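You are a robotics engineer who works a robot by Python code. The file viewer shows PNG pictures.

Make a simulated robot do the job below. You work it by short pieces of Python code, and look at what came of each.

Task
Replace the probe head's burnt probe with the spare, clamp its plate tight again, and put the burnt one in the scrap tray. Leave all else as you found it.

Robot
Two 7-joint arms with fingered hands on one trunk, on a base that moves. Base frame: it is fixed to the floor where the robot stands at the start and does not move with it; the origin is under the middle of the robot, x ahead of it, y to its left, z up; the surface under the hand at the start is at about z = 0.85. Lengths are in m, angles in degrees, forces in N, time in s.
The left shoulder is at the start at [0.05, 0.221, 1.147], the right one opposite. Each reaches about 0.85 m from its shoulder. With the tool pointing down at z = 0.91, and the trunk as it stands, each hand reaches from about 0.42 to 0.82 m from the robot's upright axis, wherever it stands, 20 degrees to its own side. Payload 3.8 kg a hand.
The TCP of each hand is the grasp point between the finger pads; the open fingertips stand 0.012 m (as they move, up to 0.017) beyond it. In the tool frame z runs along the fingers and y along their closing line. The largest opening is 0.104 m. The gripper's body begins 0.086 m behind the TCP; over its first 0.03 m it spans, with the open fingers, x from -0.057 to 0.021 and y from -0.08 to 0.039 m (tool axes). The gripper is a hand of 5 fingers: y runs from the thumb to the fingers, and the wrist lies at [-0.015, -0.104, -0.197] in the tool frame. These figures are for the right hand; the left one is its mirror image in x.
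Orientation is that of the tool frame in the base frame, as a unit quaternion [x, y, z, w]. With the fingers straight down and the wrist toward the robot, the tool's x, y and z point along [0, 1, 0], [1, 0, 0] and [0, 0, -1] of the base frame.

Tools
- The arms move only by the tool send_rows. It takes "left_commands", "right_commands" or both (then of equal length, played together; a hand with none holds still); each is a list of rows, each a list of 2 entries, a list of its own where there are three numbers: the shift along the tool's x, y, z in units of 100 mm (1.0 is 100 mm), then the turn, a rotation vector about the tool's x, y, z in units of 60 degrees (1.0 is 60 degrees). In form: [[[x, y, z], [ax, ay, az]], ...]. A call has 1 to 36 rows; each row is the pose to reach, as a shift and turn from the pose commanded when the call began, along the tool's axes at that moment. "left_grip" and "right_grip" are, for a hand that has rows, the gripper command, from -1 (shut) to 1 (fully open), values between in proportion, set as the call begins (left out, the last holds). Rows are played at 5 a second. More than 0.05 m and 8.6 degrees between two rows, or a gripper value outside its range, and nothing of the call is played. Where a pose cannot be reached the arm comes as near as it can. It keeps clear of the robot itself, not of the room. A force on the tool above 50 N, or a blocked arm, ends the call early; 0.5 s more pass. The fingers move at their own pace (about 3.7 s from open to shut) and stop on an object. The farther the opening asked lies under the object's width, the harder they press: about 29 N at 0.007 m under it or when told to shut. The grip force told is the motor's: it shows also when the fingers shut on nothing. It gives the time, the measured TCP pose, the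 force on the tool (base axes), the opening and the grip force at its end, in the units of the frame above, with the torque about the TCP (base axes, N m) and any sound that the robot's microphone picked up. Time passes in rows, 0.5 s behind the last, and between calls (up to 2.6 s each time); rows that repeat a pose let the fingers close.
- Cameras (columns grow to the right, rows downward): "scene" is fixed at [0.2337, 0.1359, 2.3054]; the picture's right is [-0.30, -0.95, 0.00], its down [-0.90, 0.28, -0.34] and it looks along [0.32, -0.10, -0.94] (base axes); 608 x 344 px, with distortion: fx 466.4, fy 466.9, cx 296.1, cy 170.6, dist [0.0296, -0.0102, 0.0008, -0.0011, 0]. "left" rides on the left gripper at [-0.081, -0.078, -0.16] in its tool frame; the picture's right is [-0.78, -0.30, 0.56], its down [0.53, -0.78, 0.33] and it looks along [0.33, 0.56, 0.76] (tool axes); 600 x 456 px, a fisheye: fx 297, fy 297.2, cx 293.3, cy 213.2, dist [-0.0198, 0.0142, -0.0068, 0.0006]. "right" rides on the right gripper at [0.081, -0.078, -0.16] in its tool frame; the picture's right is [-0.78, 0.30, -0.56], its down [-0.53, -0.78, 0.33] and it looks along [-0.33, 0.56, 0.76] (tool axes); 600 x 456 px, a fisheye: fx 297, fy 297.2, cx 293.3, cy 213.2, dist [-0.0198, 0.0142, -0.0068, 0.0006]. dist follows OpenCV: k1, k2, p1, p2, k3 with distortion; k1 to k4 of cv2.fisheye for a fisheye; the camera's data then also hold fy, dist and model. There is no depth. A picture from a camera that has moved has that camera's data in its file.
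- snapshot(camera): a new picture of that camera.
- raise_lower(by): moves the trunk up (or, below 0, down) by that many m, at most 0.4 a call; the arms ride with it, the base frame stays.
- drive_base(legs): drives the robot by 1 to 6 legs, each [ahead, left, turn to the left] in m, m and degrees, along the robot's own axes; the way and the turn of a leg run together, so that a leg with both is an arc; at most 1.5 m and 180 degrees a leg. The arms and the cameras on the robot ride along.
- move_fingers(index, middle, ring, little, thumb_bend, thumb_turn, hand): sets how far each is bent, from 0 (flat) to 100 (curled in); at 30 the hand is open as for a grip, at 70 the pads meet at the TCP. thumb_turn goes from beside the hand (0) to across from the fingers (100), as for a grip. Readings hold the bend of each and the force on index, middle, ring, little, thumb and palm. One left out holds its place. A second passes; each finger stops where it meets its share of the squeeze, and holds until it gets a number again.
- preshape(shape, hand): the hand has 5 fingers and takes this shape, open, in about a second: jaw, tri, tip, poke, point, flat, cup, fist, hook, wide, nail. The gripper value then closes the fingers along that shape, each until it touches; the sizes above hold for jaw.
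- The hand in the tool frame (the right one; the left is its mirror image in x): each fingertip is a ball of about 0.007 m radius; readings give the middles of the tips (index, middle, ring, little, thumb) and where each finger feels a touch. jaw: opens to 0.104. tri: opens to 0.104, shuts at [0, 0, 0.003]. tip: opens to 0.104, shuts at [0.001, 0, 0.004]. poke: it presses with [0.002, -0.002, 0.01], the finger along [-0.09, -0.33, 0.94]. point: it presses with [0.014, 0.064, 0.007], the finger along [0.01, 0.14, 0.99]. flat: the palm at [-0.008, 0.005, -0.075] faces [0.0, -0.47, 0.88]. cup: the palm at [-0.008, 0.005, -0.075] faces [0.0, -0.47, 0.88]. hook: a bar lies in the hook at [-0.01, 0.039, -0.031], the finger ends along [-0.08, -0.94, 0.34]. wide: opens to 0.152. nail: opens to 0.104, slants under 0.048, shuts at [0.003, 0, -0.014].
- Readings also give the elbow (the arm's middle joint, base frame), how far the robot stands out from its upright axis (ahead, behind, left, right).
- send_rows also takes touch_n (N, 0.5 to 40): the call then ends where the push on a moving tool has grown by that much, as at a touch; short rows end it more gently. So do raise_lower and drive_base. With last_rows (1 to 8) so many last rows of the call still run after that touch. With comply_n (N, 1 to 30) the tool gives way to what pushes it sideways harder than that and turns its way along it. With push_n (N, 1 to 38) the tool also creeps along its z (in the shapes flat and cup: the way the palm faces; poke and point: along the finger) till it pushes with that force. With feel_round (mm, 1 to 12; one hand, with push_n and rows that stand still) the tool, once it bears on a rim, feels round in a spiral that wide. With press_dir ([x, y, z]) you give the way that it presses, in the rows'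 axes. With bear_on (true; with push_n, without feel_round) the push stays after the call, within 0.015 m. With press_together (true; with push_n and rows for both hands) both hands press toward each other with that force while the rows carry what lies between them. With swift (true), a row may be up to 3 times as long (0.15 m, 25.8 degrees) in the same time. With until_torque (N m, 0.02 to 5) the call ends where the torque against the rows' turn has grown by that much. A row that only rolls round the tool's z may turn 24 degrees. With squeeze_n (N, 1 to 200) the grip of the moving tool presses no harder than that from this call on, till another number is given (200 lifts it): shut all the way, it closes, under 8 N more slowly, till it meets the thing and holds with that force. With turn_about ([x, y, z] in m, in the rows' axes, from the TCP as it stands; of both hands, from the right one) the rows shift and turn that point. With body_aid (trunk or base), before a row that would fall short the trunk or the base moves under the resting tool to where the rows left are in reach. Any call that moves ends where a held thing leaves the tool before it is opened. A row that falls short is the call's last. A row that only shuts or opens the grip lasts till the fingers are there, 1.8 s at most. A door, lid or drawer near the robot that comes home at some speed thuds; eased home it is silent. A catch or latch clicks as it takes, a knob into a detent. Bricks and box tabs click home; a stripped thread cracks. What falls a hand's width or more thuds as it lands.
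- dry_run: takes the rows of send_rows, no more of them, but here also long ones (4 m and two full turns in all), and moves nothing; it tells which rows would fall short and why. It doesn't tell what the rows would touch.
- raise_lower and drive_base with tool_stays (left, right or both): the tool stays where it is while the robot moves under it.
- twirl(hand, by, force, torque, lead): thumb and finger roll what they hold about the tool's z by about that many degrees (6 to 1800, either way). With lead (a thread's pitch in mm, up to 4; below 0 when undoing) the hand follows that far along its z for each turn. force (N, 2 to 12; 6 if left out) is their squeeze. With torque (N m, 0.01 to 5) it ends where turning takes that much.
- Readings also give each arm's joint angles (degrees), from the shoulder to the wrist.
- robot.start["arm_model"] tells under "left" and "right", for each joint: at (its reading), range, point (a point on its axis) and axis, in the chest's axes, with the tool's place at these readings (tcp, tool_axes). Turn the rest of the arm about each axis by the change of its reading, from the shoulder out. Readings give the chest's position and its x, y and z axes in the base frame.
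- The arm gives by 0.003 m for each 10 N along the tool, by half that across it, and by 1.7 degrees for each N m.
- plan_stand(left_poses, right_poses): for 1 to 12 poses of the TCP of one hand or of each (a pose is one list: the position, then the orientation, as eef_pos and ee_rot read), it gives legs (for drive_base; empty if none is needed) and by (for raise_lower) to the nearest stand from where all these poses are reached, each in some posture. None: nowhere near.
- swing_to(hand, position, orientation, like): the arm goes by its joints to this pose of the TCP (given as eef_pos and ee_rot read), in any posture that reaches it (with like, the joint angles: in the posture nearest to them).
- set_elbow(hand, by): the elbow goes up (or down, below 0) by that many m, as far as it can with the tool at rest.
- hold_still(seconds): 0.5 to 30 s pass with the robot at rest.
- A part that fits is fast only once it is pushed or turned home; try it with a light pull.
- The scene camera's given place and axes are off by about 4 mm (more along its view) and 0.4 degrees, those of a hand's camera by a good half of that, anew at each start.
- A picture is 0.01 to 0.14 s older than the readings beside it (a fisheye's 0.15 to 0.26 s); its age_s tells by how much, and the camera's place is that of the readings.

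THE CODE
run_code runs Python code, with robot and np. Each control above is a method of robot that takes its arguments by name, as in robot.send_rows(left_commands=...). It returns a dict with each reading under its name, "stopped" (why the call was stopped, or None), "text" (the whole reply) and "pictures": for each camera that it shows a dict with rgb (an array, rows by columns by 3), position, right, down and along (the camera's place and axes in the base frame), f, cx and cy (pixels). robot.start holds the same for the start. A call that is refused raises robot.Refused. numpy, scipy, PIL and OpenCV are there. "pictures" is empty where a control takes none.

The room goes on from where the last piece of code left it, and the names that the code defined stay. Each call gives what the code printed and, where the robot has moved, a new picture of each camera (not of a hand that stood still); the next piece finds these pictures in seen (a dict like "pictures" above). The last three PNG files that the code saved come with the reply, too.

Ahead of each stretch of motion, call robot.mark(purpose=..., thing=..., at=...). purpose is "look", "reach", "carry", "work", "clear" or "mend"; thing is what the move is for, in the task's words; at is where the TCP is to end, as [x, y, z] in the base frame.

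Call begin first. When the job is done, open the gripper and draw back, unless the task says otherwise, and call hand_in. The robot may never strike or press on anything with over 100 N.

Request:
begin()

```text
The code runs in /workdir/runs/start0.
clock: 0.0
left_eef_pos: [0.6023, 0.1165, 1.0803]
left_ee_rot: [0.707, 0.707, 0.0, 0.0]
left_contact_force: [-0.2, 0.1, 0.2]
left_ft_torque: [0.02, 0.02, -0.02]
left_width: 0.1038
left_grip_force: 0.1
left_shape: jaw
left_bend: [30.0, 30.0, 30.0, 30.0, 30.0, 97.0]
left_finger forces: [0.0, 0.0, 0.1, 0.0, 0.1, 0.0]
left_fingertips: [[-0.0059, 0.0572, 0.0033], [0.0116, 0.0597, 0.0041], [0.0274, 0.0605, 0.0001], [0.0433, 0.0567, -0.0196], [-0.0001, -0.0595, 0.0018]]
left_joint angles: [68.9, 7.5, -21.6, 91.5, 16.1, -110.8, 23.2]
left_elbow: [0.3186, 0.2496, 1.0298]
right_eef_pos: [0.5174, -0.277, 1.0349]
right_ee_rot: [0.707, 0.707, 0.0, 0.0]
right_contact_force: [0.6, 0.1, 0.3]
right_ft_torque: [-0.01, -0.02, 0.0]
right_width: 0.1035
right_grip_force: 0.1
right_shape: jaw
right_bend: [30.0, 30.0, 30.0, 30.0, 30.0, 97.0]
right_finger forces: [0.0, 0.0, 0.0, 0.1, 0.0, 0.0]
right_fingertips: [[0.0066, 0.0582, 0.0034], [-0.0114, 0.0587, 0.0043], [-0.0274, 0.0589, 0.0007], [-0.0429, 0.0564, -0.0193], [-0.0007, -0.0593, 0.0023]]
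right_joint angles: [64.1, 63.9, -35.6, 116.0, -118.3, 88.7, -141.4]
right_elbow: [0.1843, -0.4754, 1.0861]
trunk travel left (down, up): [-0.225, 0.231]
robot x, y, heading: [0.0028, 0.0029, -0.2]
stands out: [0.68, 0.321, 0.313, 0.554]
chest position: [0.0108, 0.0003, 1.1517]
chest axes: [[0.99, 0.0, -0.1408], [0.0, 1.0, 0.0001], [0.1408, -0.0001, 0.99]]
at 0 s; pictures: scene, right, left
```

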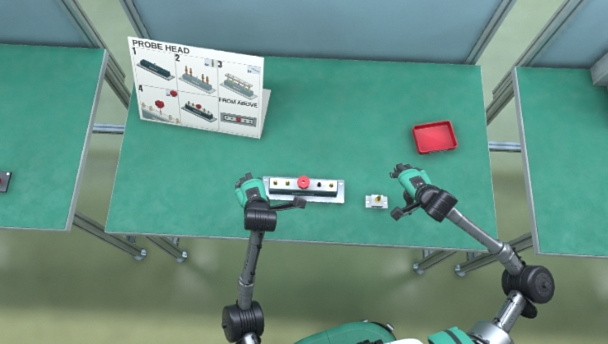

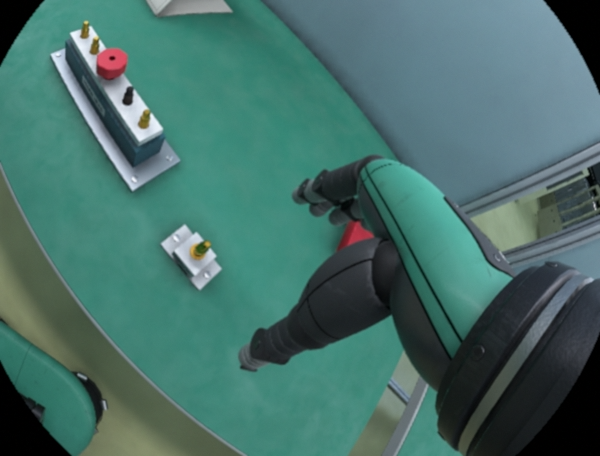

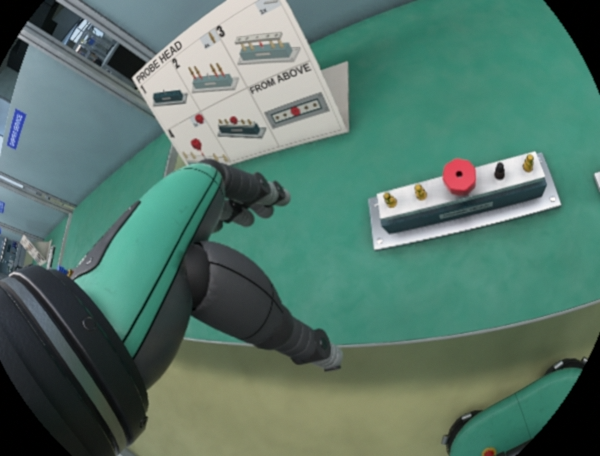

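```python
from PIL import Image
import cv2
P=robot.start["pictures"]
print(robot.start.keys())
for k,v in P.items():
    print(k,{a:(b if a!='rgb' else b.shape) for a,b in v.items()})
def crop(p,box,s,name):
    im=Image.fromarray(p['rgb']).crop(box)
    im=im.resize((im.width*s,im.height*s),Image.LANCZOS); im.save(name)
crop(P['scene'],(120,30,280,145),7,'a.png')
crop(P['left'],(120,0,360,180),5,'b.png')
crop(P['scene'],(250,160,410,225),7,'c.png')
print(robot.start['arm_model'])
```

```text
dict_keys(['stopped', 'text', 'clock', 'left_eef_pos', 'left_ee_rot', 'left_contact_force', 'left_ft_torque', 'left_width', 'left_grip_force', 'left_shape', 'left_bend', 'left_finger forces', 'left_fingertips', 'left_joint angles', 'left_elbow', 'right_eef_pos', 'right_ee_rot', 'right_contact_force', 'right_ft_torque', 'right_width', 'right_grip_force', 'right_shape', 'right_bend', 'right_finger forces', 'right_fingertips', 'right_joint angles', 'right_elbow', 'trunk travel left (down, up)', 'robot x, y, heading', 'stands out', 'chest position', 'chest axes', 'pictures', 'arm_model'])
scene {'position': array([0.2337, 0.1359, 2.3054]), 'right': array([-0.3007, -0.9537,  0.    ]), 'down': array([-0.8979,  0.2831, -0.3371]), 'along': array([ 0.3215, -0.1014, -0.9415]), 'f': 466.4, 'cx': 296.1, 'cy': 170.6, 'fy': 466.9, 'dist': array([ 0.0296, -0.0102,  0.0008, -0.0011,  0.    ]), 'model': 'radial', 'age_s': 0.025, 'rgb': (344, 608, 3)}
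right {'position': array([ 0.4392, -0.1967,  1.1957]), 'right': array([ 0.2961, -0.7758,  0.5571]), 'down': array([-0.7765, -0.5351, -0.3325]), 'along': array([ 0.5562, -0.3341, -0.761 ]), 'f': 297.0, 'cx': 293.3, 'cy': 213.2, 'fy': 297.2, 'dist': array([-0.0198,  0.0142, -0.0068,  0.0006]), 'model': 'fisheye', 'age_s': 0.208, 'rgb': (456, 600, 3)}
left {'position': array([0.5266, 0.0349, 1.2404]), 'right': array([-0.2958, -0.7757, -0.5575]), 'down': array([-0.7775,  0.5347, -0.3313]), 'along': array([ 0.5551,  0.3355, -0.7612]), 'f': 297.0, 'cx': 293.3, 'cy': 213.2, 'fy': 297.2, 'dist': array([-0.0198,  0.0142, -0.0068,  0.0006]), 'model': 'fisheye', 'age_s': 0.185, 'rgb': (456, 600, 3)}
{'left': {'at': [68.88, 7.52, -21.59, 91.53, 16.09, -110.81, 23.21], 'range': [[-66.0, 170.0], [-23.0, 147.0], [-147.0, 147.0], [2.0, 144.0], [-164.0, 164.0], [-115.0, 115.0], [-172.0, 172.0]], 'point': [[0.0396, 0.1522, 0.0002], [0.0396, 0.2212, 0.0002], [0.1207, 0.2326, -0.0311], [0.321, 0.2486, -0.0789], [0.3859, 0.2136, 0.0014], [0.465, 0.1315, 0.1931], [0.504, 0.1315, 0.1543]], 'axis': [[0.0, -1.0, 0.0001], [0.3601, 0.0001, 0.9329], [-0.9249, -0.1309, 0.357], [-0.019, -0.9219, -0.387], [-0.355, 0.3681, -0.8594], [-0.2773, -0.9193, -0.2792], [-0.7084, -0.0006, 0.7058]], 'slides': [False, False, False, False, False, False, False], 'tcp': [0.5963, 0.1166, 0.0125], 'tool_axes': [[-0.0008, 1.0, 0.0], [0.99, 0.0008, 0.1411], [0.1411, 0.0001, -0.99]]}, 'right': {'at': [64.11, 63.88, -35.58, 116.0, -118.31, 88.69, -141.4], 'range': [[-66.0, 170.0], [-23.0, 147.0], [-147.0, 147.0], [2.0, 144.0], [-164.0, 164.0], [-115.0, 115.0], [-172.0, 172.0]], 'point': [[0.0396, -0.152, 0.0002], [0.0396, -0.221, 0.0002], [0.0743, -0.2997, -0.0166], [0.1797, -0.4756, -0.0409], [0.2605, -0.4307, 0.0169], [0.3872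, -0.2916, 0.1366], [0.4261, -0.2916, 0.0978]], 'axis': [[0.0, -1.0, 0.0001], [-0.4363, -0.0001, -0.8998], [0.3961, -0.8979, -0.192], [-0.4032, -0.358, 0.8422], [0.5678, 0.6239, 0.537], [-0.4406, 0.7814, -0.4419], [0.7081, -0.0001, -0.7061]], 'slides': [False, False, False, False, False, False, False], 'tcp': [0.5183, -0.2766, -0.044], 'tool_axes': [[-0.0001, 1.0, -0.0002], [0.9901, 0.0001, 0.1406], [0.1406, -0.0002, -0.9901]]}}
at 0 s; pictures: a.png, b.png, c.png
```

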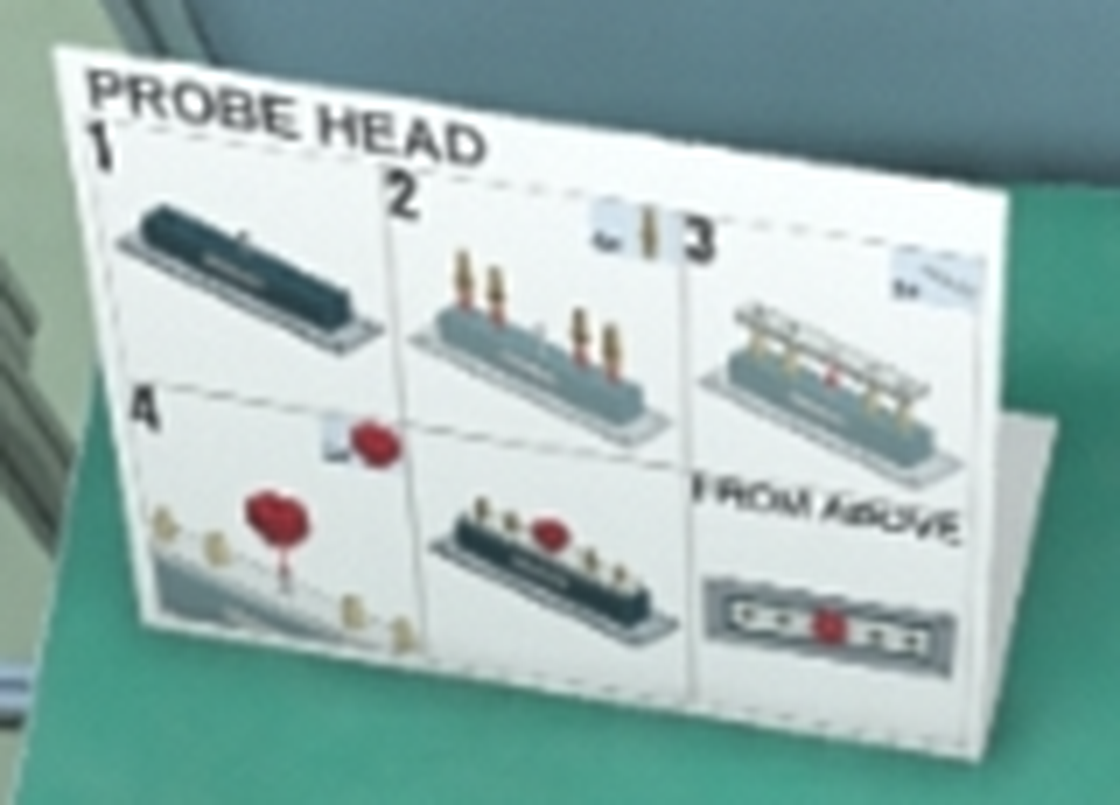

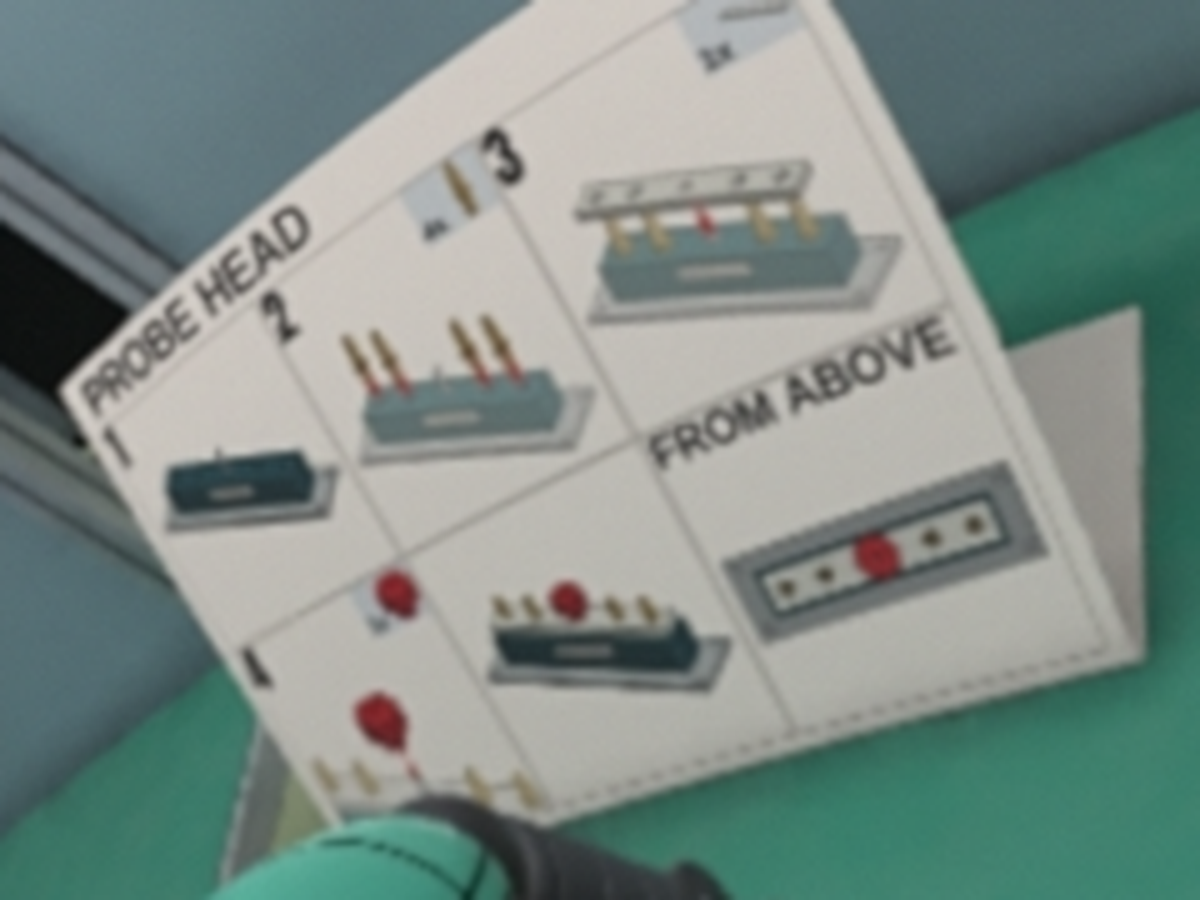

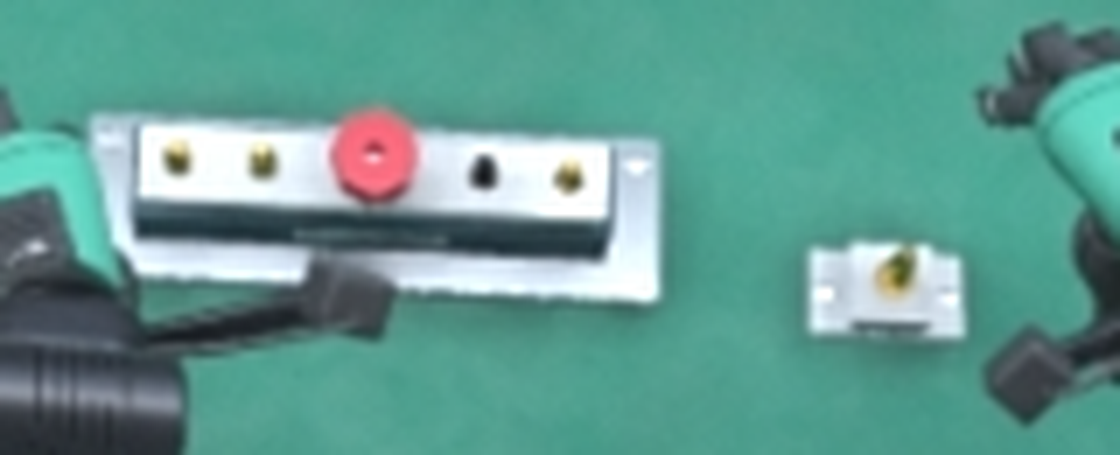

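```python
crop(P['right'],(40,10,200,200),6,'a.png')
crop(P['left'],(360,135,580,260),5,'b.png')
crop(P['right'],(150,215,230,300),10,'c.png')
```

```text
at 0 s; pictures: a.png, b.png, c.png
```

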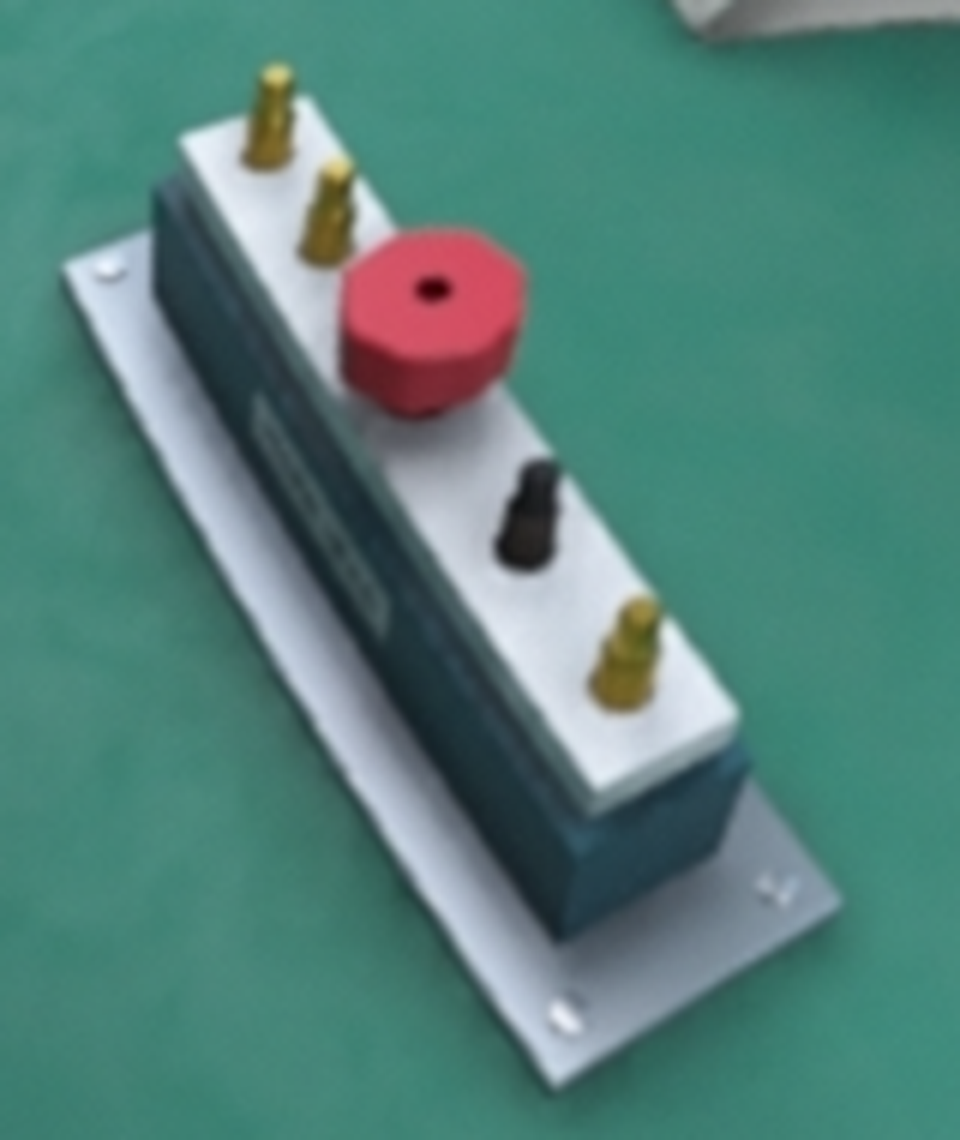

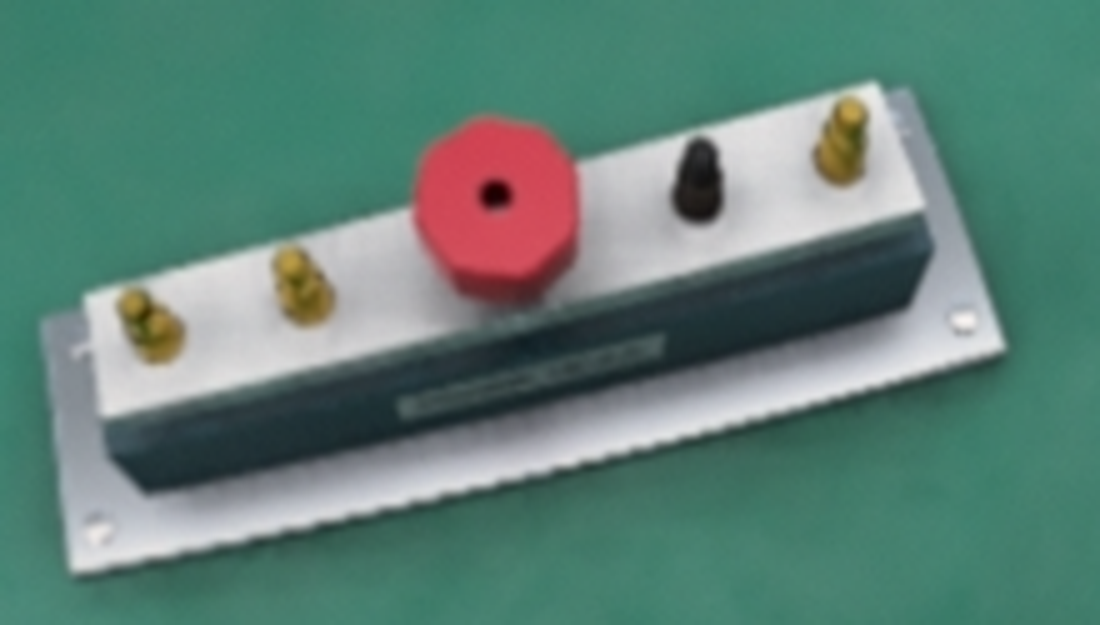

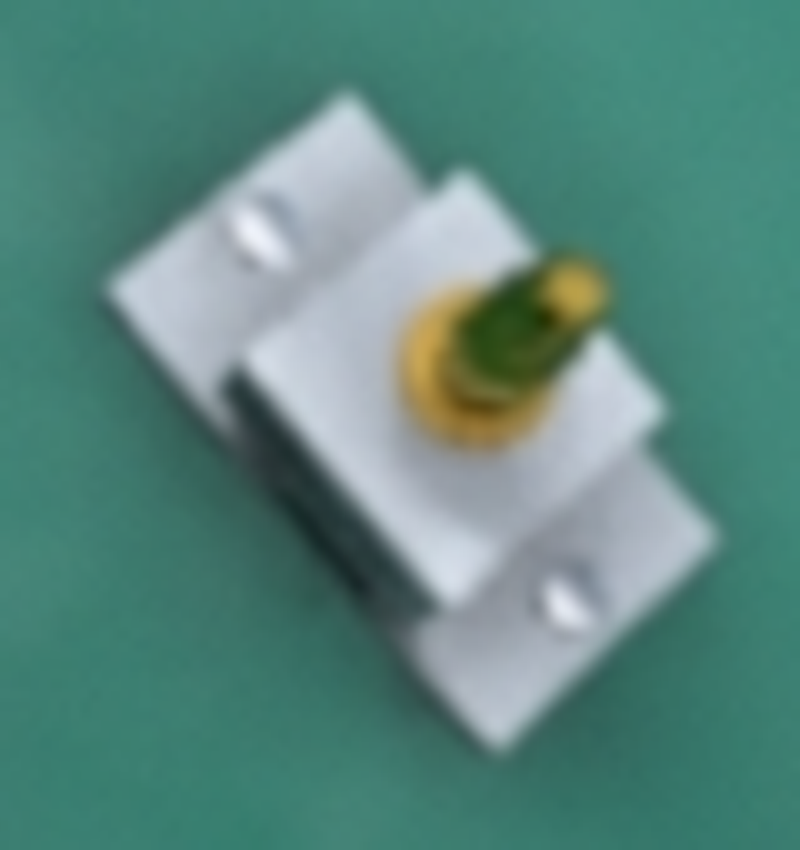

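```python
from scipy.spatial.transform import Rotation as Rot
from scipy.optimize import least_squares
np.set_printoptions(precision=4,suppress=True,linewidth=160)
def Kof(p): return np.array([[p['f'],0,p['cx']],[0,p['fy'],p['cy']],[0,0,1.]])
def Rof(p): return np.array([p['right'],p['down'],p['along']]).T
def ray(p,uv):
    uv=np.array(uv,float).reshape(1,1,2)
    if p['model']=='fisheye': n=cv2.fisheye.undistortPoints(uv,Kof(p),np.array(p['dist']))
    else: n=cv2.undistortPoints(uv,Kof(p),np.array(p['dist']))
    d=Rof(p)@np.array([*n.ravel(),1.]); return np.array(p['position']),d/np.linalg.norm(d)
def proj(p,X):
    X=np.atleast_2d(np.array(X,float)); c=np.linalg.solve(Rof(p),(X-p['position']).T).T
    if p['model']=='fisheye': uv,_=cv2.fisheye.projectPoints(c.reshape(-1,1,3).copy(),np.zeros(3),np.zeros(3),Kof(p),np.array(p['dist']))
    else: uv,_=cv2.projectPoints(c.copy(),np.zeros(3),np.zeros(3),Kof(p),np.array(p['dist']))
    return uv.reshape(-1,2)
def onz(p,uv,z):
    o,d=ray(p,uv); return o+d*(z-o[2])/d[2]
def tri(obs):
    A=np.zeros((3,3));b=np.zeros(3);rs=[ray(p,uv) for p,uv in obs]
    for o,d in rs:
        M=np.eye(3)-np.outer(d,d);A+=M;b+=M@o
    X=np.linalg.solve(A,b)
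    return X,np.array([np.linalg.norm(np.cross(X-o,d)) for o,d in rs])*1000
def uc(box,s): return lambda x,y:((x+.5)/s-.5+box[0],(y+.5)/s-.5+box[1])
r=uc((40,10),6);l=uc((360,135),5);s=uc((250,160),7);r2=uc((150,215),10)
pts={'knob':(r(433,289),l(495,193),s(373,153)),
'p1':(r(277,75),l(133,302),None),'p2':(r(338,170),l(290,262),None),'p3':(r(543,472),l(702,151),None),'p4':(r(642,612),l(849,111),None),
'plNL':(r(181,140),l(103,417),s(138,198)),'plFL':(r(306,96),l(85,297),s(139,124)),'plNR':(r(594,793),l(923,207),s(609,219)),'plFR':(r(738,714),l(876,80),s(610,146)),
'bNL':(r(63,268),l(73,573),None),'bNR':(r(555,1087),l(1005,348),s(659,301)),'bFR':(r(842,902),l(908,89),s(659,141)),
'blkNRbot':(r(562,943),l(908,305),None),'blkNRtop':(r(577,850),l(932,245),None),'blkNLbot':(r(156,298),l(147,494),None),'blkNLtop':(r(152,190),l(108,452),None)}
for k,(a,b,c) in pts.items():
    X,e=tri([(P['right'],a),(P['left'],b)])
    print(k,X,e, None if c is None else tri([(P['right'],a),(P['left'],b),(P['scene'],c)]))
print('spare top',tri([(P['right'],r2(575,290)),(P['scene'],s(905,254))]))
for a,c in [((105,290),(810,335)),((500,755),(965,338)),((720,540),(963,256)),((348,90),(810,249)),((243,358),(851,320)),((450,610),(930,323)),((668,410),(932,244)),((465,168),(852,241))]:
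    print(tri([(P['right'],r2(*a)),(P['scene'],s(*c))]))
for uv in [(413,126),(450,121),(458,147),(418,153)]: print(onz(P['scene'],uv,0.88))
```

```text
knob [ 0.6598 -0.0295  0.945 ] [2.2287 2.2287] (array([ 0.661 , -0.0259,  0.9418]), array([1.1482, 5.5233, 5.8825]))
p1 [0.6896 0.0519 0.9409] [2.2286 2.2286] None
p2 [0.6768 0.0166 0.9397] [1.9886 1.9886] None
p3 [ 0.6427 -0.0759  0.9388] [1.8233 1.8233] None
p4 [ 0.6298 -0.111   0.9382] [1.791 1.791] None
plNL [0.6812 0.0739 0.9162] [2.3938 2.3938] (array([0.6832, 0.0786, 0.9107]), array([0.6081, 5.6588, 5.1243]))
plFL [0.7115 0.0628 0.9173] [2.0634 2.0634] (array([0.7154, 0.068 , 0.9109]), array([0.698 , 5.6592, 5.0308]))
plNR [ 0.6084 -0.1213  0.9145] [2.1727 2.1727] (array([ 0.6082, -0.1189,  0.9136]), array([1.9267, 4.1774, 4.6258]))
plFR [ 0.6391 -0.133   0.9165] [1.9701 1.9701] (array([ 0.6392, -0.1304,  0.9158]), array([2.2089, 3.9231, 4.7689]))
bNL [0.6707 0.1078 0.8648] [2.6178 2.6178] None
bNR [ 0.5784 -0.1405  0.863 ] [2.1018 2.1018] (array([ 0.5782, -0.1379,  0.8618]), array([2.0965, 4.4466, 5.3292]))
bFR [ 0.6504 -0.1668  0.8639] [1.4225 1.4225] (array([ 0.6499, -0.1637,  0.8641]), array([2.8217, 3.6958, 5.7118]))
blkNRbot [ 0.6037 -0.1237  0.8653] [1.5362 1.5362] None
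blkNRtop [ 0.6032 -0.1228  0.9023] [1.8838 1.8838] None
blkNLbot [0.6801 0.0797 0.8631] [2.292 2.292] None
blkNLtop [0.6785 0.0793 0.9008] [3.5338 3.5338] None
spare top (array([ 0.5599, -0.244 ,  0.8885]), array([3.3973, 3.3973]))
(array([ 0.5503, -0.2018,  0.8266]), array([1.8363, 1.8363]))
(array([ 0.5398, -0.2884,  0.7607]), array([1.4246, 1.4246]))
(array([ 0.5619, -0.2838,  0.8367]), array([3.5127, 3.5127]))
(array([ 0.5872, -0.2148,  0.8375]), array([2.5008, 2.5008]))
(array([ 0.5495, -0.2207,  0.8356]), array([2.0197, 2.0197]))
(array([ 0.5435, -0.2636,  0.8048]), array([2.1076, 2.1076]))
(array([ 0.5694, -0.2683,  0.8479]), array([3.0101, 3.0101]))
(array([ 0.5814, -0.2316,  0.8509]), array([2.3663, 2.3663]))
[ 0.754  -0.4397  0.88  ]
[ 0.7337 -0.5651  0.88  ]
[ 0.6388 -0.5518  0.88  ]
[ 0.6586 -0.4182  0.88  ]
at 0 s; pictures: none, as the robot has not moved
```

```python
S=dict(robot.start)
R0=Rot.from_quat([np.sqrt(.5),np.sqrt(.5),0,0])
def Ry(yaw): return Rot.from_euler('z',yaw,degrees=True)*R0
def pose(h): return np.array(S[h+'_eef_pos'],float),Rot.from_quat(S[h+'_ee_rot'])
def upd(r):
    S.update({k:v for k,v in r.items() if k!='pictures'}); return r
def yawof(R):
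    v=(R*R0.inv()).as_rotvec(degrees=True); return v
def show(h,r=None,full=False):
    p,R=pose(h)
    print(h,'t',S['clock'],'pos',p,'rot',yawof(R).round(2),'F',S[h+'_contact_force'],'T',S[h+'_ft_torque'],'w',S[h+'_width'],'gf',S[h+'_grip_force'],'ff',S[h+'_finger forces'],'stopped',S['stopped'])
    if full: print(S['text'])
def rows_for(h,poses,base=None):
    p0,Rr=base or pose(h)
    return [[list(map(float,Rr.inv().apply(np.array(p)-p0)*10)),list(map(float,(Rr.inv()*R).as_rotvec(degrees=True)/60))] for p,R in poses]
def path(h,wps,step=0.03,dstep=7,ease=True,smooth=True,base=None):
    p0,Rr=base or pose(h)
    pts=[p0];Rs=[Rr]
    for p,R in wps: pts.append(np.array(p,float));Rs.append(R if R is not None else Rs[-1])
    # dense polyline
    D=[];Q=[]
    for i in range(len(pts)-1):
        rv=(Rs[i].inv()*Rs[i+1]).as_rotvec()
        n=max(2,int(40*max(np.linalg.norm(pts[i+1]-pts[i])/step,np.degrees(np.linalg.norm(rv))/dstep)))
        for t in np.arange(n)/n:
            D.append(pts[i]+(pts[i+1]-pts[i])*t);Q.append((Rr.inv()*Rs[i]*Rot.from_rotvec(rv*t)).as_rotvec())
    D.append(pts[-1]);Q.append((Rr.inv()*Rs[-1]).as_rotvec())
    A=np.hstack([D,Q])
    if smooth:
        w=60
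        A=np.vstack([np.repeat(A[:1],w-1,0),A,np.repeat(A[-1:],w-1,0)])
        A=np.array([np.convolve(A[:,j],np.ones(w)/w,'valid') for j in range(6)]).T
    n=int(np.ceil((len(A)-1)/40))
    idx=np.round(np.linspace(0,len(A)-1,n+1)[1:]).astype(int)
    return [(A[i,:3],Rr*Rot.from_rotvec(A[i,3:])) for i in idx]
def go(h,wps,grip=None,step=0.03,dstep=7,hold=0,smooth=True,**kw):
    ps=path(h,wps,step,dstep,smooth=smooth); ps+= [ps[-1]]*hold
    a={h+'_commands':rows_for(h,ps)}
    if grip is not None: a[h+'_grip']=float(grip)
    r=upd(robot.send_rows(**a,**kw)); show(h); return r
def dry(h,wps):
    r=robot.dry_run(**{h+'_commands':rows_for(h,wps)}); print(r['text']); return r
def gv(w): return float(np.clip(w/0.104*2-1,-1,1))
K=np.array([0.66,-0.029,0.945])
dry('right',[(K+[0,0,.05],Ry(-20)),(K+[0,0,-.008],Ry(-20))]+[(K+[0,0,-.008],Ry(a)) for a in (-40,-60,-80,-40,0,20,40,60,80,100,120)])
dry('left',[(K+[0,0,.05],Ry(-20)),(K+[0,0,-.03],Ry(-20)),(K+[0,0,.03],Ry(-20)),(K+[0.03,0.25,.03],Ry(-20))])
dry('right',[([0.695,-0.49,0.96],Ry(-20)),([0.695,-0.49,0.89],Ry(-20)),([0.56,-0.24,0.96],Ry(-20)),([0.56,-0.24,0.90],Ry(-20))])
for uv in [(140,120),(261,138),(271,90),(105,230),(497,250),(481,66)]: print(onz(P['scene'],uv,0.85))
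print(onz(P['scene'],(376,200),0.88))
```

```text
right hand would fall short: row 5, 6, 10, 11, 12, 13 (row 5: joint 2 at its end (1 is at the shoulder); short by 0.001 m and 13.0 degrees; no clear posture reaches the last pose from here; it does with the base 0.1 m ahead and 0.0 to the left and the trunk moved by -0.15; with body_aid the robot looks for a place from which the rows are in reach)
right fingertips at the last pose, as now bent (base frame): [[0.626, 0.019, 0.935], [0.641, 0.028, 0.934], [0.655, 0.036, 0.938], [0.669, 0.042, 0.957], [0.69, -0.08, 0.936]]
every row is in reach
left fingertips at the last pose, as now bent (base frame): [[0.743, 0.196, 0.973], [0.75, 0.211, 0.972], [0.757, 0.227, 0.976], [0.759, 0.242, 0.995], [0.635, 0.241, 0.974]]
every row is in reach
right fingertips at the last pose, as now bent (base frame): [[0.617, -0.254, 0.898], [0.612, -0.27, 0.897], [0.606, -0.286, 0.901], [0.599, -0.3, 0.92], [0.505, -0.22, 0.899]]
[1.0678 0.4347 0.85  ]
[0.8787 0.0575 0.85  ]
[ 1.0452 -0.0272  0.85  ]
[0.7225 0.6129 0.85  ]
[ 0.2932 -0.5382  0.85  ]
[ 0.9111 -0.7734  0.85  ]
[ 0.5499 -0.2297  0.88  ]
at 0 s; pictures: scene
```

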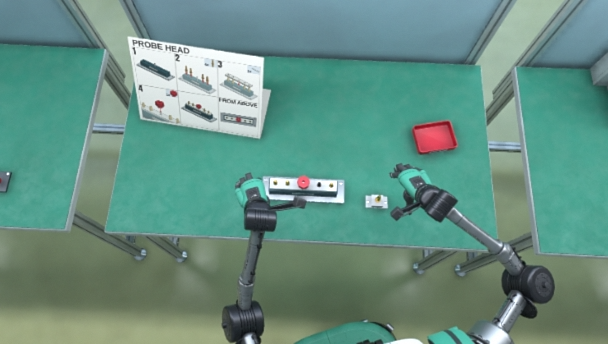

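```python
def go2(wl,wr,gl=None,gr=None,lagl=0,lagr=0,step=0.03,dstep=7,hold=0,**kw):
    a=[pose('left')]*lagl+path('left',wl,step,dstep); b=[pose('right')]*lagr+path('right',wr,step,dstep)
    n=max(len(a),len(b))+hold; a+=[a[-1]]*(n-len(a)); b+=[b[-1]]*(n-len(b))
    k=dict(left_commands=rows_for('left',a),right_commands=rows_for('right',b))
    if gl is not None:k['left_grip']=gl
    if gr is not None:k['right_grip']=gr
    r=upd(robot.send_rows(**k,**kw)); show('left');show('right'); return r
VIEWS=[]
def keep(name,cam,p):
    VIEWS.append((name,cam,p,dict(S))); globals()['V_'+name]=p
for c in P: keep(c+'0',c,P[c])
robot.mark(purpose='reach',thing='knob that clamps the plate',at=[0.66,-0.029,0.985])
upd(robot.preshape(shape='tip',hand='right'))
r_=go2([([0.67,0.25,1.04],Ry(-20))],[([0.65,-0.045,1.0],Ry(-20)),([0.66,-0.029,0.985],Ry(-20))],gr=gv(0.06),hold=1)
print(r_['text'])
```

```text
left t 3.9 pos [0.671  0.2504 1.0396] rot [ -0.08  -0.08 -19.7 ] F [0.6, -0.3, 0.6] T [-0.01, 0.0, 0.0] w 0.1038 gf 0.0 ff [0.0, 0.0, 0.0, 0.0, 0.0, 0.1] stopped None
right t 3.9 pos [ 0.6594 -0.0287  0.9848] rot [  0.     0.16 -19.79] F [0.2, 0.1, -0.4] T [0.01, 0.03, 0.0] w 0.0588 gf 0.1 ff [0.0, 0.1, 0.0, 0.1, 0.1, 0.0] stopped None
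clock: 3.9
left_eef_pos: [0.671, 0.2504, 1.0396]
left_ee_rot: [0.818, 0.576, 0.0, 0.001]
left_contact_force: [0.6, -0.3, 0.6]
left_ft_torque: [-0.01, 0.0, 0.0]
left_width: 0.1038
left_grip_force: 0.0
left_shape: jaw
left_bend: [30.0, 30.0, 30.0, 30.0, 30.0, 97.0]
left_finger forces: [0.0, 0.0, 0.0, 0.0, 0.0, 0.1]
left_fingertips: [[-0.0059, 0.0572, 0.0033], [0.0116, 0.0597, 0.0041], [0.0274, 0.0605, 0.0001], [0.0433, 0.0567, -0.0196], [-0.0001, -0.0595, 0.0018]]
left_joint angles: [71.2, 20.9, -14.1, 70.4, 36.6, -93.1, -9.7]
left_elbow: [0.3067, 0.3167, 1.0501]
right_eef_pos: [0.6594, -0.0287, 0.9848]
right_ee_rot: [0.818, 0.575, -0.001, -0.001]
right_contact_force: [0.2, 0.1, -0.4]
right_ft_torque: [0.01, 0.03, 0.0]
right_width: 0.0588
right_grip_force: 0.1
right_shape: tip
right_bend: [47.0, 93.0, 95.0, 96.0, 48.0, 100.0]
right_finger forces: [0.0, 0.1, 0.0, 0.1, 0.1, 0.0]
right_fingertips: [[0.0002, 0.0376, 0.0037], [-0.0093, -0.0046, -0.0472], [-0.0255, -0.0064, -0.0555], [-0.0362, -0.0075, -0.0625], [0.0003, -0.0377, 0.0027]]
right_joint angles: [90.5, 10.6, -71.3, 66.5, -139.1, 90.2, -111.1]
right_elbow: [0.3422, -0.247, 1.1192]
left joints allow a turn about the tool's z of: [50.0, -110.0]
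right joints allow a turn about the tool's z of: [40.0, -50.0]
trunk travel left (down, up): [-0.225, 0.231]
robot x, y, heading: [0.0028, 0.0029, -0.2]
stands out: [0.75, 0.321, 0.383, 0.324]
chest position: [0.0109, -0.0, 1.1534]
chest axes: [[0.9902, 0.0, -0.1399], [0.0, 1.0, 0.0], [0.1399, 0.0, 0.9902]]
at 4 s; pictures: scene, right, left
```

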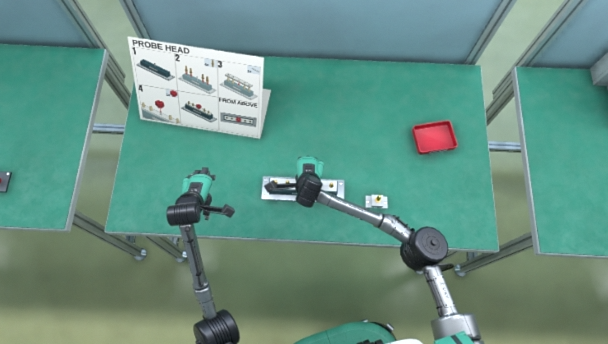

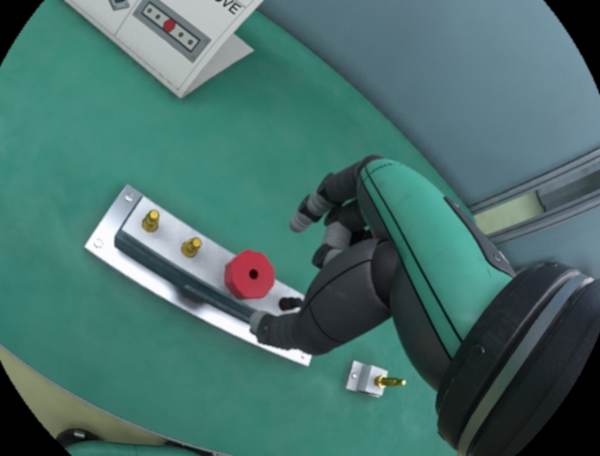

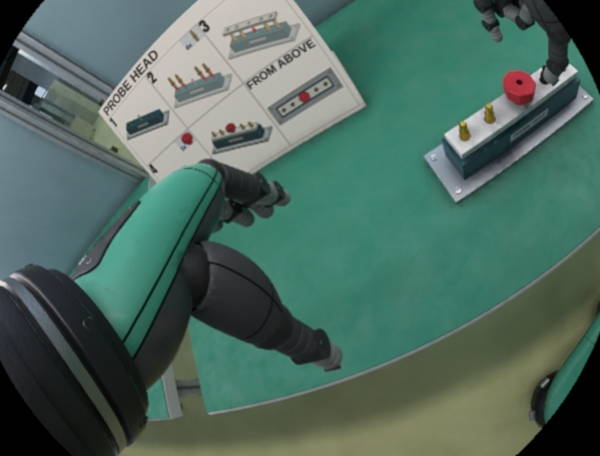

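```python
def snap(cam,n=3):
    ps=[]
    for i in range(n):
        r=robot.snapshot(camera=cam); ps.append(r['pictures'][cam])
    upd(r)
    p=dict(ps[-1]); p['rgb']=np.mean([q['rgb'] for q in ps],0).round().astype(np.uint8); return p
for c in ('right','left','scene'): keep(c+'1',c,snap(c,1))
print(S['clock'])
crop(V_right1,(75,175,325,375),5,'a.png')
crop(V_left1,(415,0,600,210),6,'b.png')
crop(V_right1,(335,345,415,410),12,'c.png')
```

```text
3.9
at 4 s; pictures: a.png, b.png, c.png
```

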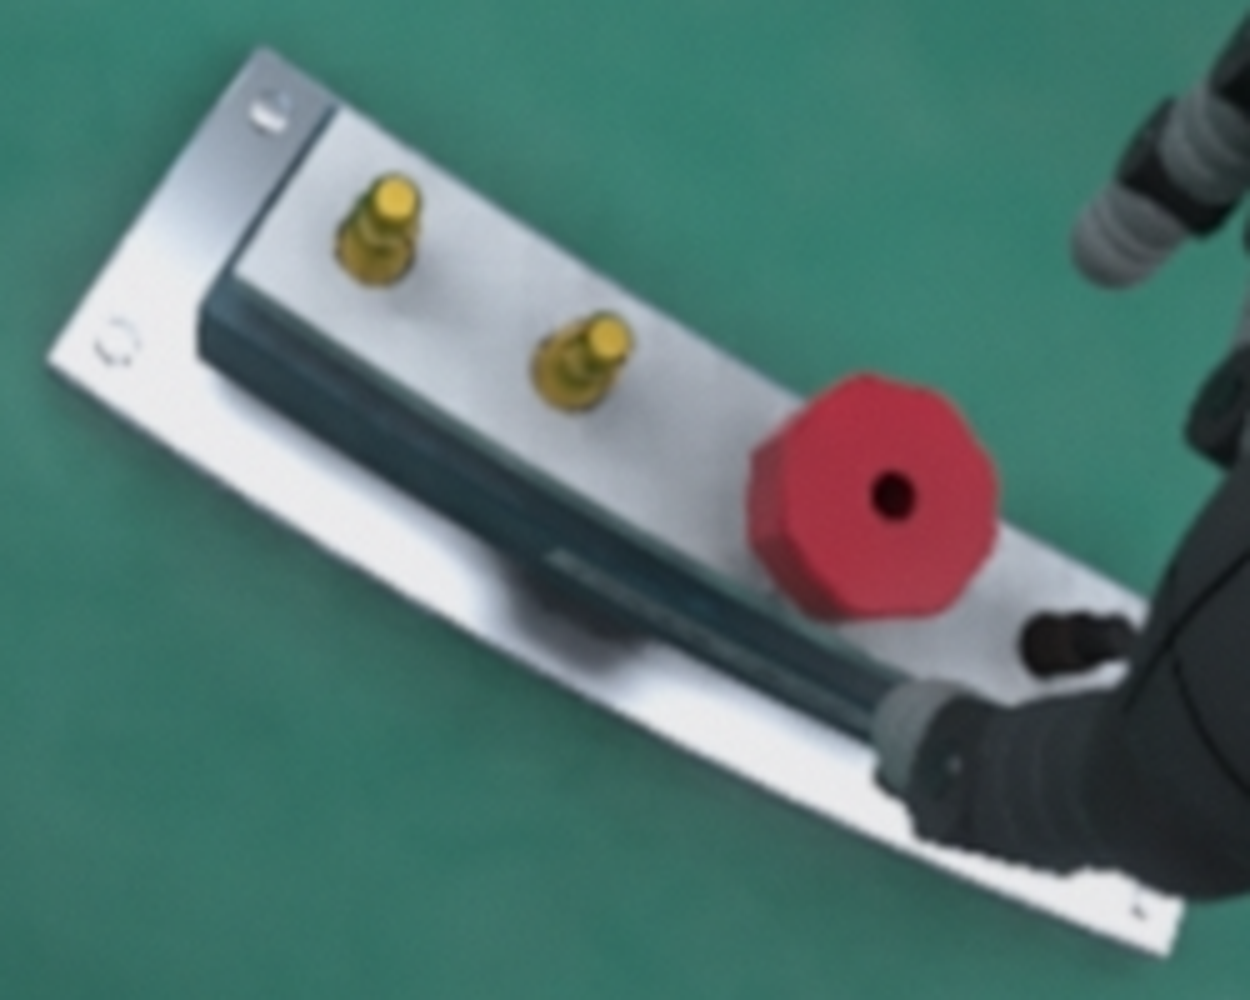

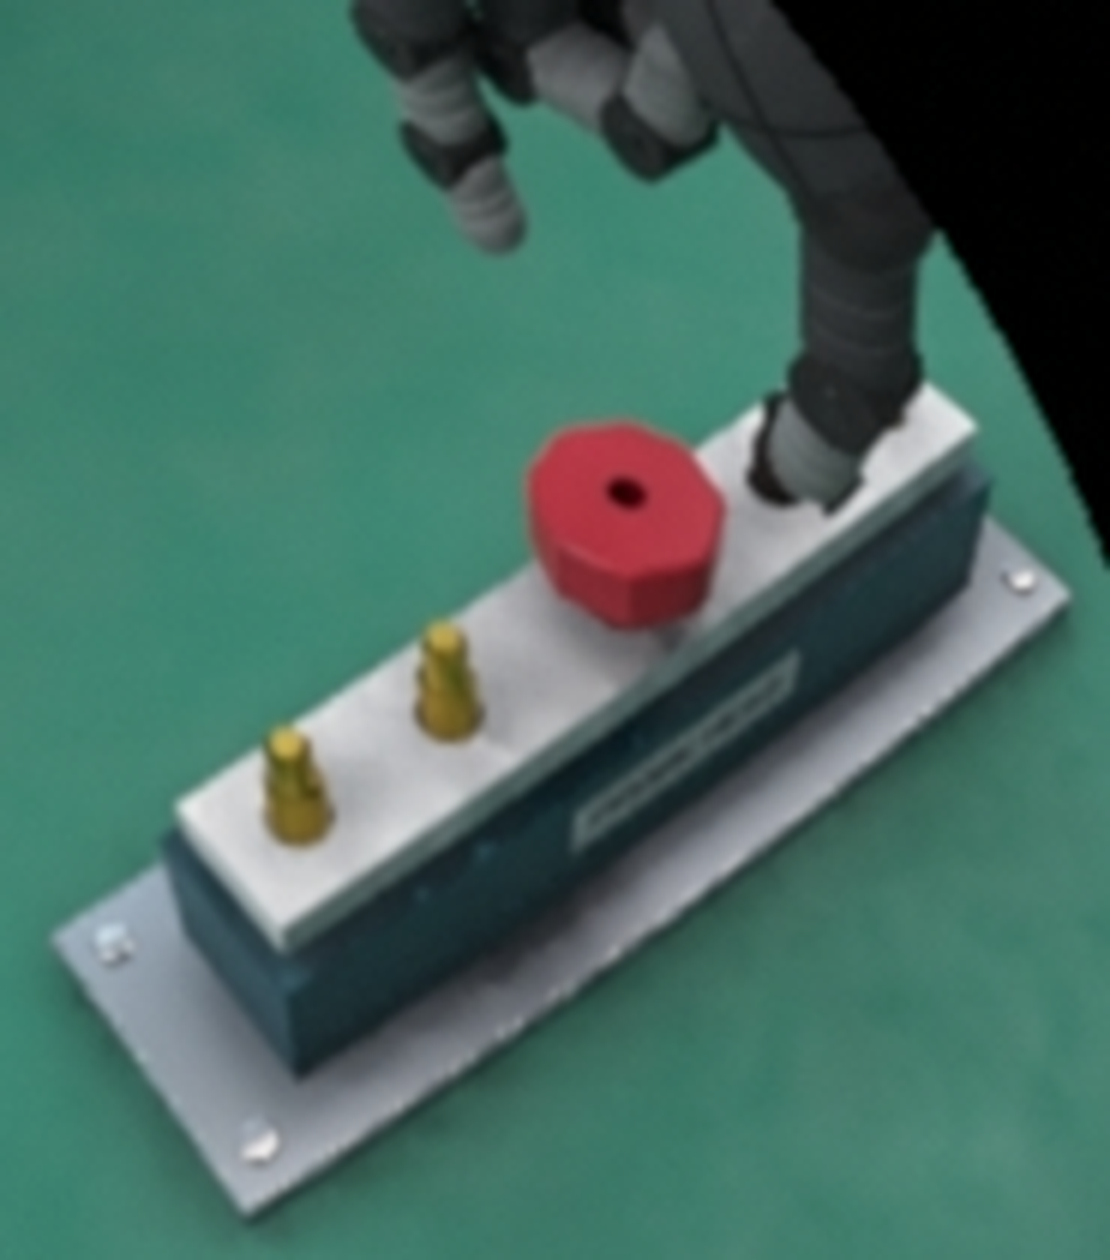

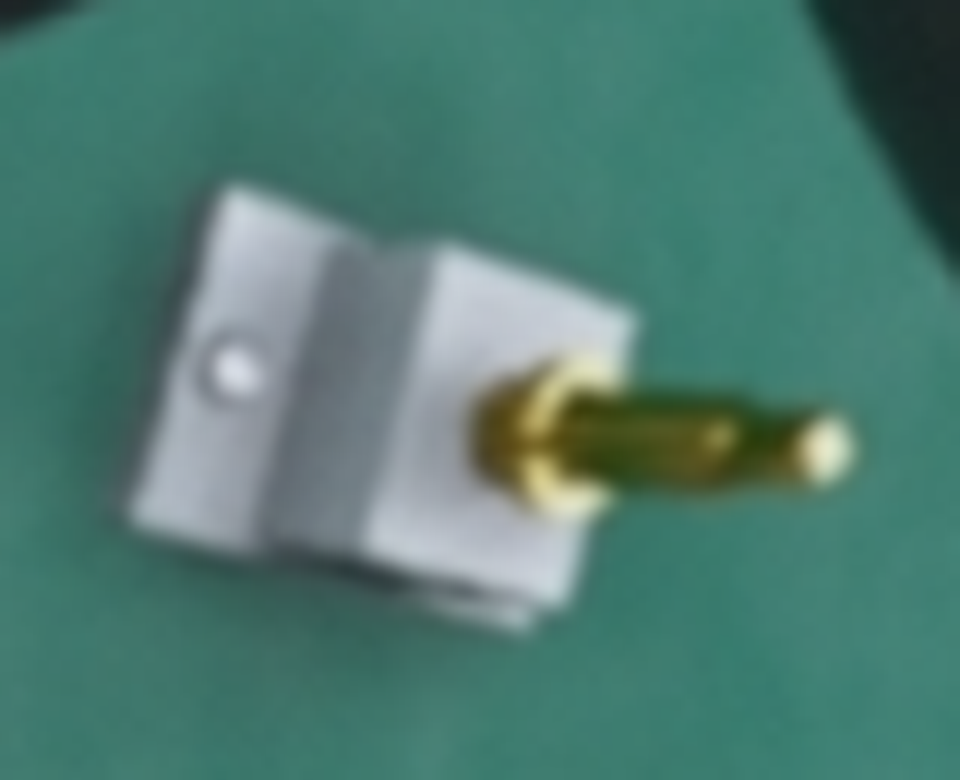

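```python
OBS={}  # (view,name)->uv
def ob(view,f,**k):
    for n,xy in k.items(): OBS[(view,n)]=f(*xy)
for k,(a,b,c) in pts.items():
    if k.startswith('blk') and 'top' in k: continue
    OBS[('right0',k)]=a;OBS[('left0',k)]=b
    if c is not None: OBS[('scene0',k)]=c
ob('left0',l,bFL=(41,316)); ob('scene0',s,bFL=(91,116))
a1=uc((75,175),5);b1=uc((415,0),6);c1=uc((335,345),12)
ob('right1',a1,knob=(893,495),p1=(397,198),p2=(608,340),plNL=(234,270),plFL=(342,107),bNL=(47,358),bFL=(262,45),bNR=(1167,956))
ob('left1',b1,knob=(626,492),p1=(286,743),p2=(443,637),plNL=(283,931),plFL=(175,807),plNR=(977,427),plFR=(925,383),bNL=(247,1217),bFL=(51,939),bNR=(1070,597),blkNLbot=(300,1082),blkNRbot=(968,590))
ob('right0',r2,sp=(575,290),hbNL=(103,290),hbNR=(500,757),hbFR=(722,540),hbFL=(348,88),htNL=(243,358),htNR=(450,610),htFR=(670,410),htFL=(465,166))
ob('right1',c1,sp=(826,450),hbNL=(127,520),hbFL=(230,182),hbNR=(530,634),htNL=(362,550),htFL=(442,243),htFR=(640,313),htNR=(567,606))
ob('scene0',s,sp=(905,254),hbNL=(810,335),hbNR=(965,338),hbFR=(963,256),hbFL=(810,249))
CAL={c:np.zeros(6) for c in ('right','left','scene')}
def corr(p,cam,cal=None,extra=None):
    c=(cal or CAL)[cam]+(0 if extra is None else extra); R=Rof(p); U,_,Vt=np.linalg.svd(R);R=U@Vt
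    q=dict(p);q['position']=np.array(p['position'])+R@c[:3];R2=R@Rot.from_rotvec(c[3:]).as_matrix()
    q['right'],q['down'],q['along']=R2.T; return q
KNOWN=[] # view, uv, X, sigma px
def bundle(verbose=True,use_known=True):
    VD={n:(c,p) for n,c,p,_ in VIEWS}
    names=sorted({n for _,n in OBS}); names=[n for n in names if sum(1 for _,m in OBS if m==n)>1]
    vs=sorted({v for v,_ in OBS})
    X0=np.array([tri([(corr(VD[v][1],VD[v][0]),uv) for (v,m),uv in OBS.items() if m==n])[0] for n in names])
    cams=['right','left','scene'];nv=len(vs)
    def unpack(x): return {c:x[6*i:6*i+6] for i,c in enumerate(cams)},x[18:18+6*nv].reshape(-1,6),dict(zip(names,x[18+6*nv:].reshape(-1,3)))
    def res(x,rep=False):
        cal,E,X=unpack(x);o=[]
        for j,v in enumerate(vs):
            c,p=VD[v];q=corr(p,c,cal,E[j]);ns=[n for (w,n) in OBS if w==v and n in X]
            e=proj(q,[X[n] for n in ns])-np.array([OBS[(v,n)] for n in ns]);o.append(e.ravel()/0.3)
            if rep: print(v,'rms',np.sqrt((e**2).mean()).round(2),'max',ns[np.argmax(np.abs(e).max(1))],np.abs(e).max().round(2),E[j]*1000)
            o.append(E[j]/np.array([.0003]*3+[.001]*3))
            if use_known:
              for w,uv,Xk,sg in KNOWN:
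                if w==v:
                    e=proj(q,Xk)[0]-uv;o.append(e/sg)
                    if rep: print('  known',e)
        for c in cams: o.append(cal[c]/(np.array([.003,.003,.005,.005,.005,.005]) if c=='scene' else np.array([.002,.002,.003,.003,.003,.003])))
        for g in (['p1','p2','p3','p4'],['plNL','plFL','plNR','plFR'],['bNL','bFL','bNR','bFR'],['hbNL','hbFL','hbNR','hbFR'],['htNL','htFL','htNR','htFR']):
            z=np.array([X[n][2] for n in g if n in X]);o.append((z-z.mean())/0.0003)
        return np.concatenate(o)
    x0=np.concatenate([CAL[c] for c in cams]+[np.zeros(6*nv),X0.ravel()])
    sol=least_squares(res,x0,x_scale=0.001,loss='soft_l1',f_scale=2)
    cal,E,X=unpack(sol.x);CAL.update(cal)
    C=np.linalg.inv(sol.jac.T@sol.jac);sd=np.sqrt(np.diag(C))
    if verbose:
        res(sol.x,True)
        for i,c in enumerate(cams): print(c,cal[c]*1000,sd[6*i:6*i+6]*1000)
        for i,n in enumerate(names): print(n,X[n],(sd[18+6*nv+3*i:][:3]*1000).round(1))
    global CV
    CV={v:corr(VD[v][1],VD[v][0],cal,E[j]) for j,v in enumerate(vs)}
    return X
X=bundle()
def tips(h,st=None):
    st=st or S
    return np.array(st[h+'_eef_pos'])+Rot.from_quat(st[h+'_ee_rot']).apply(np.array(st[h+'_fingertips']))
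print(tips('right')[0],tri([(CV['right1'],a1(1112,245)),(CV['left1'],b1(497,224))]))
```

```text
left0 rms 0.25 max plFR 0.64 [-0.0058  0.038  -0.0927 -0.1731  0.5104  0.5219]
left1 rms 2.52 max plFR 9.57 [-0.0109  0.0088  0.1108  0.0184 -0.4334 -0.8689]
right0 rms 0.17 max plFR 0.42 [-0.0719 -0.0589  0.0911 -0.2441 -0.0434  0.3278]
right1 rms 0.18 max bNL 0.49 [ 0.1095  0.0428 -0.0576 -0.0482 -0.271  -0.2459]
scene0 rms 0.23 max sp 0.66 [ 0.0088 -0.0038 -0.0185  0.1125  0.1446  0.1369]
right [ 1.7635 -0.7184  3.8933 -2.9048 -3.1759  0.7198] [1.5496 1.3711 1.8373 2.1017 2.2481 1.6133]
left [-0.7579  2.4353  1.8059 -1.4254  0.6427 -2.9226] [1.4454 1.6134 1.9639 2.2552 2.0413 2.035 ]
scene [ 0.8854 -0.3832 -5.9809  2.9272  3.8667  3.6325] [2.8153 2.7773 4.0277 2.2331 2.1688 2.5833]
bFL [0.7473 0.0833 0.8582] [1.4 1.3 2.1]
bFR [ 0.6527 -0.1679  0.8582] [1.5 1.2 2.1]
bNL [0.674  0.1105 0.8581] [1.4 1.4 2.1]
bNR [ 0.5799 -0.1413  0.8582] [1.5 1.3 2.1]
blkNLbot [0.6817 0.0807 0.8585] [1.4 1.4 2.2]
blkNRbot [ 0.6053 -0.1241  0.8597] [1.5 1.3 2.2]
hbFL [ 0.5824 -0.2172  0.8564] [1.5 1.3 2.2]
hbFR [ 0.5575 -0.2837  0.8562] [1.6 1.3 2.2]
hbNL [ 0.5445 -0.2033  0.856 ] [1.6 1.3 2.2]
hbNR [ 0.5198 -0.27    0.8562] [1.6 1.3 2.2]
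htFL [ 0.5744 -0.2323  0.8748] [1.5 1.2 2.2]
htFR [ 0.5618 -0.2669  0.8748] [1.5 1.3 2.2]
htNL [ 0.5406 -0.2204  0.8746] [1.6 1.3 2.2]
htNR [ 0.5278 -0.2541  0.8748] [1.6 1.3 2.2]
knob [ 0.6631 -0.0289  0.939 ] [1.3 1.2 2.1]
p1 [0.6941 0.0538 0.9338] [1.3 1.3 2.1]
p2 [0.6803 0.0179 0.9337] [1.3 1.2 2.1]
p3 [ 0.6452 -0.0761  0.9336] [1.4 1.2 2.1]
p4 [ 0.6319 -0.1116  0.9335] [1.4 1.2 2.1]
plFL [0.716  0.0647 0.9103] [1.3 1.3 2.1]
plFR [ 0.6412 -0.1338  0.9104] [1.4 1.2 2.1]
plNL [0.6843 0.076  0.9103] [1.3 1.3 2.1]
plNR [ 0.6102 -0.122   0.9102] [1.4 1.2 2.1]
sp [ 0.5511 -0.2432  0.9189] [1.5 1.3 2.2]
[ 0.6948 -0.0412  0.981 ] (array([ 0.6915, -0.0376,  0.9854]), array([0.3896, 0.3896]))
at 4 s; pictures: none, as the robot has not moved
```

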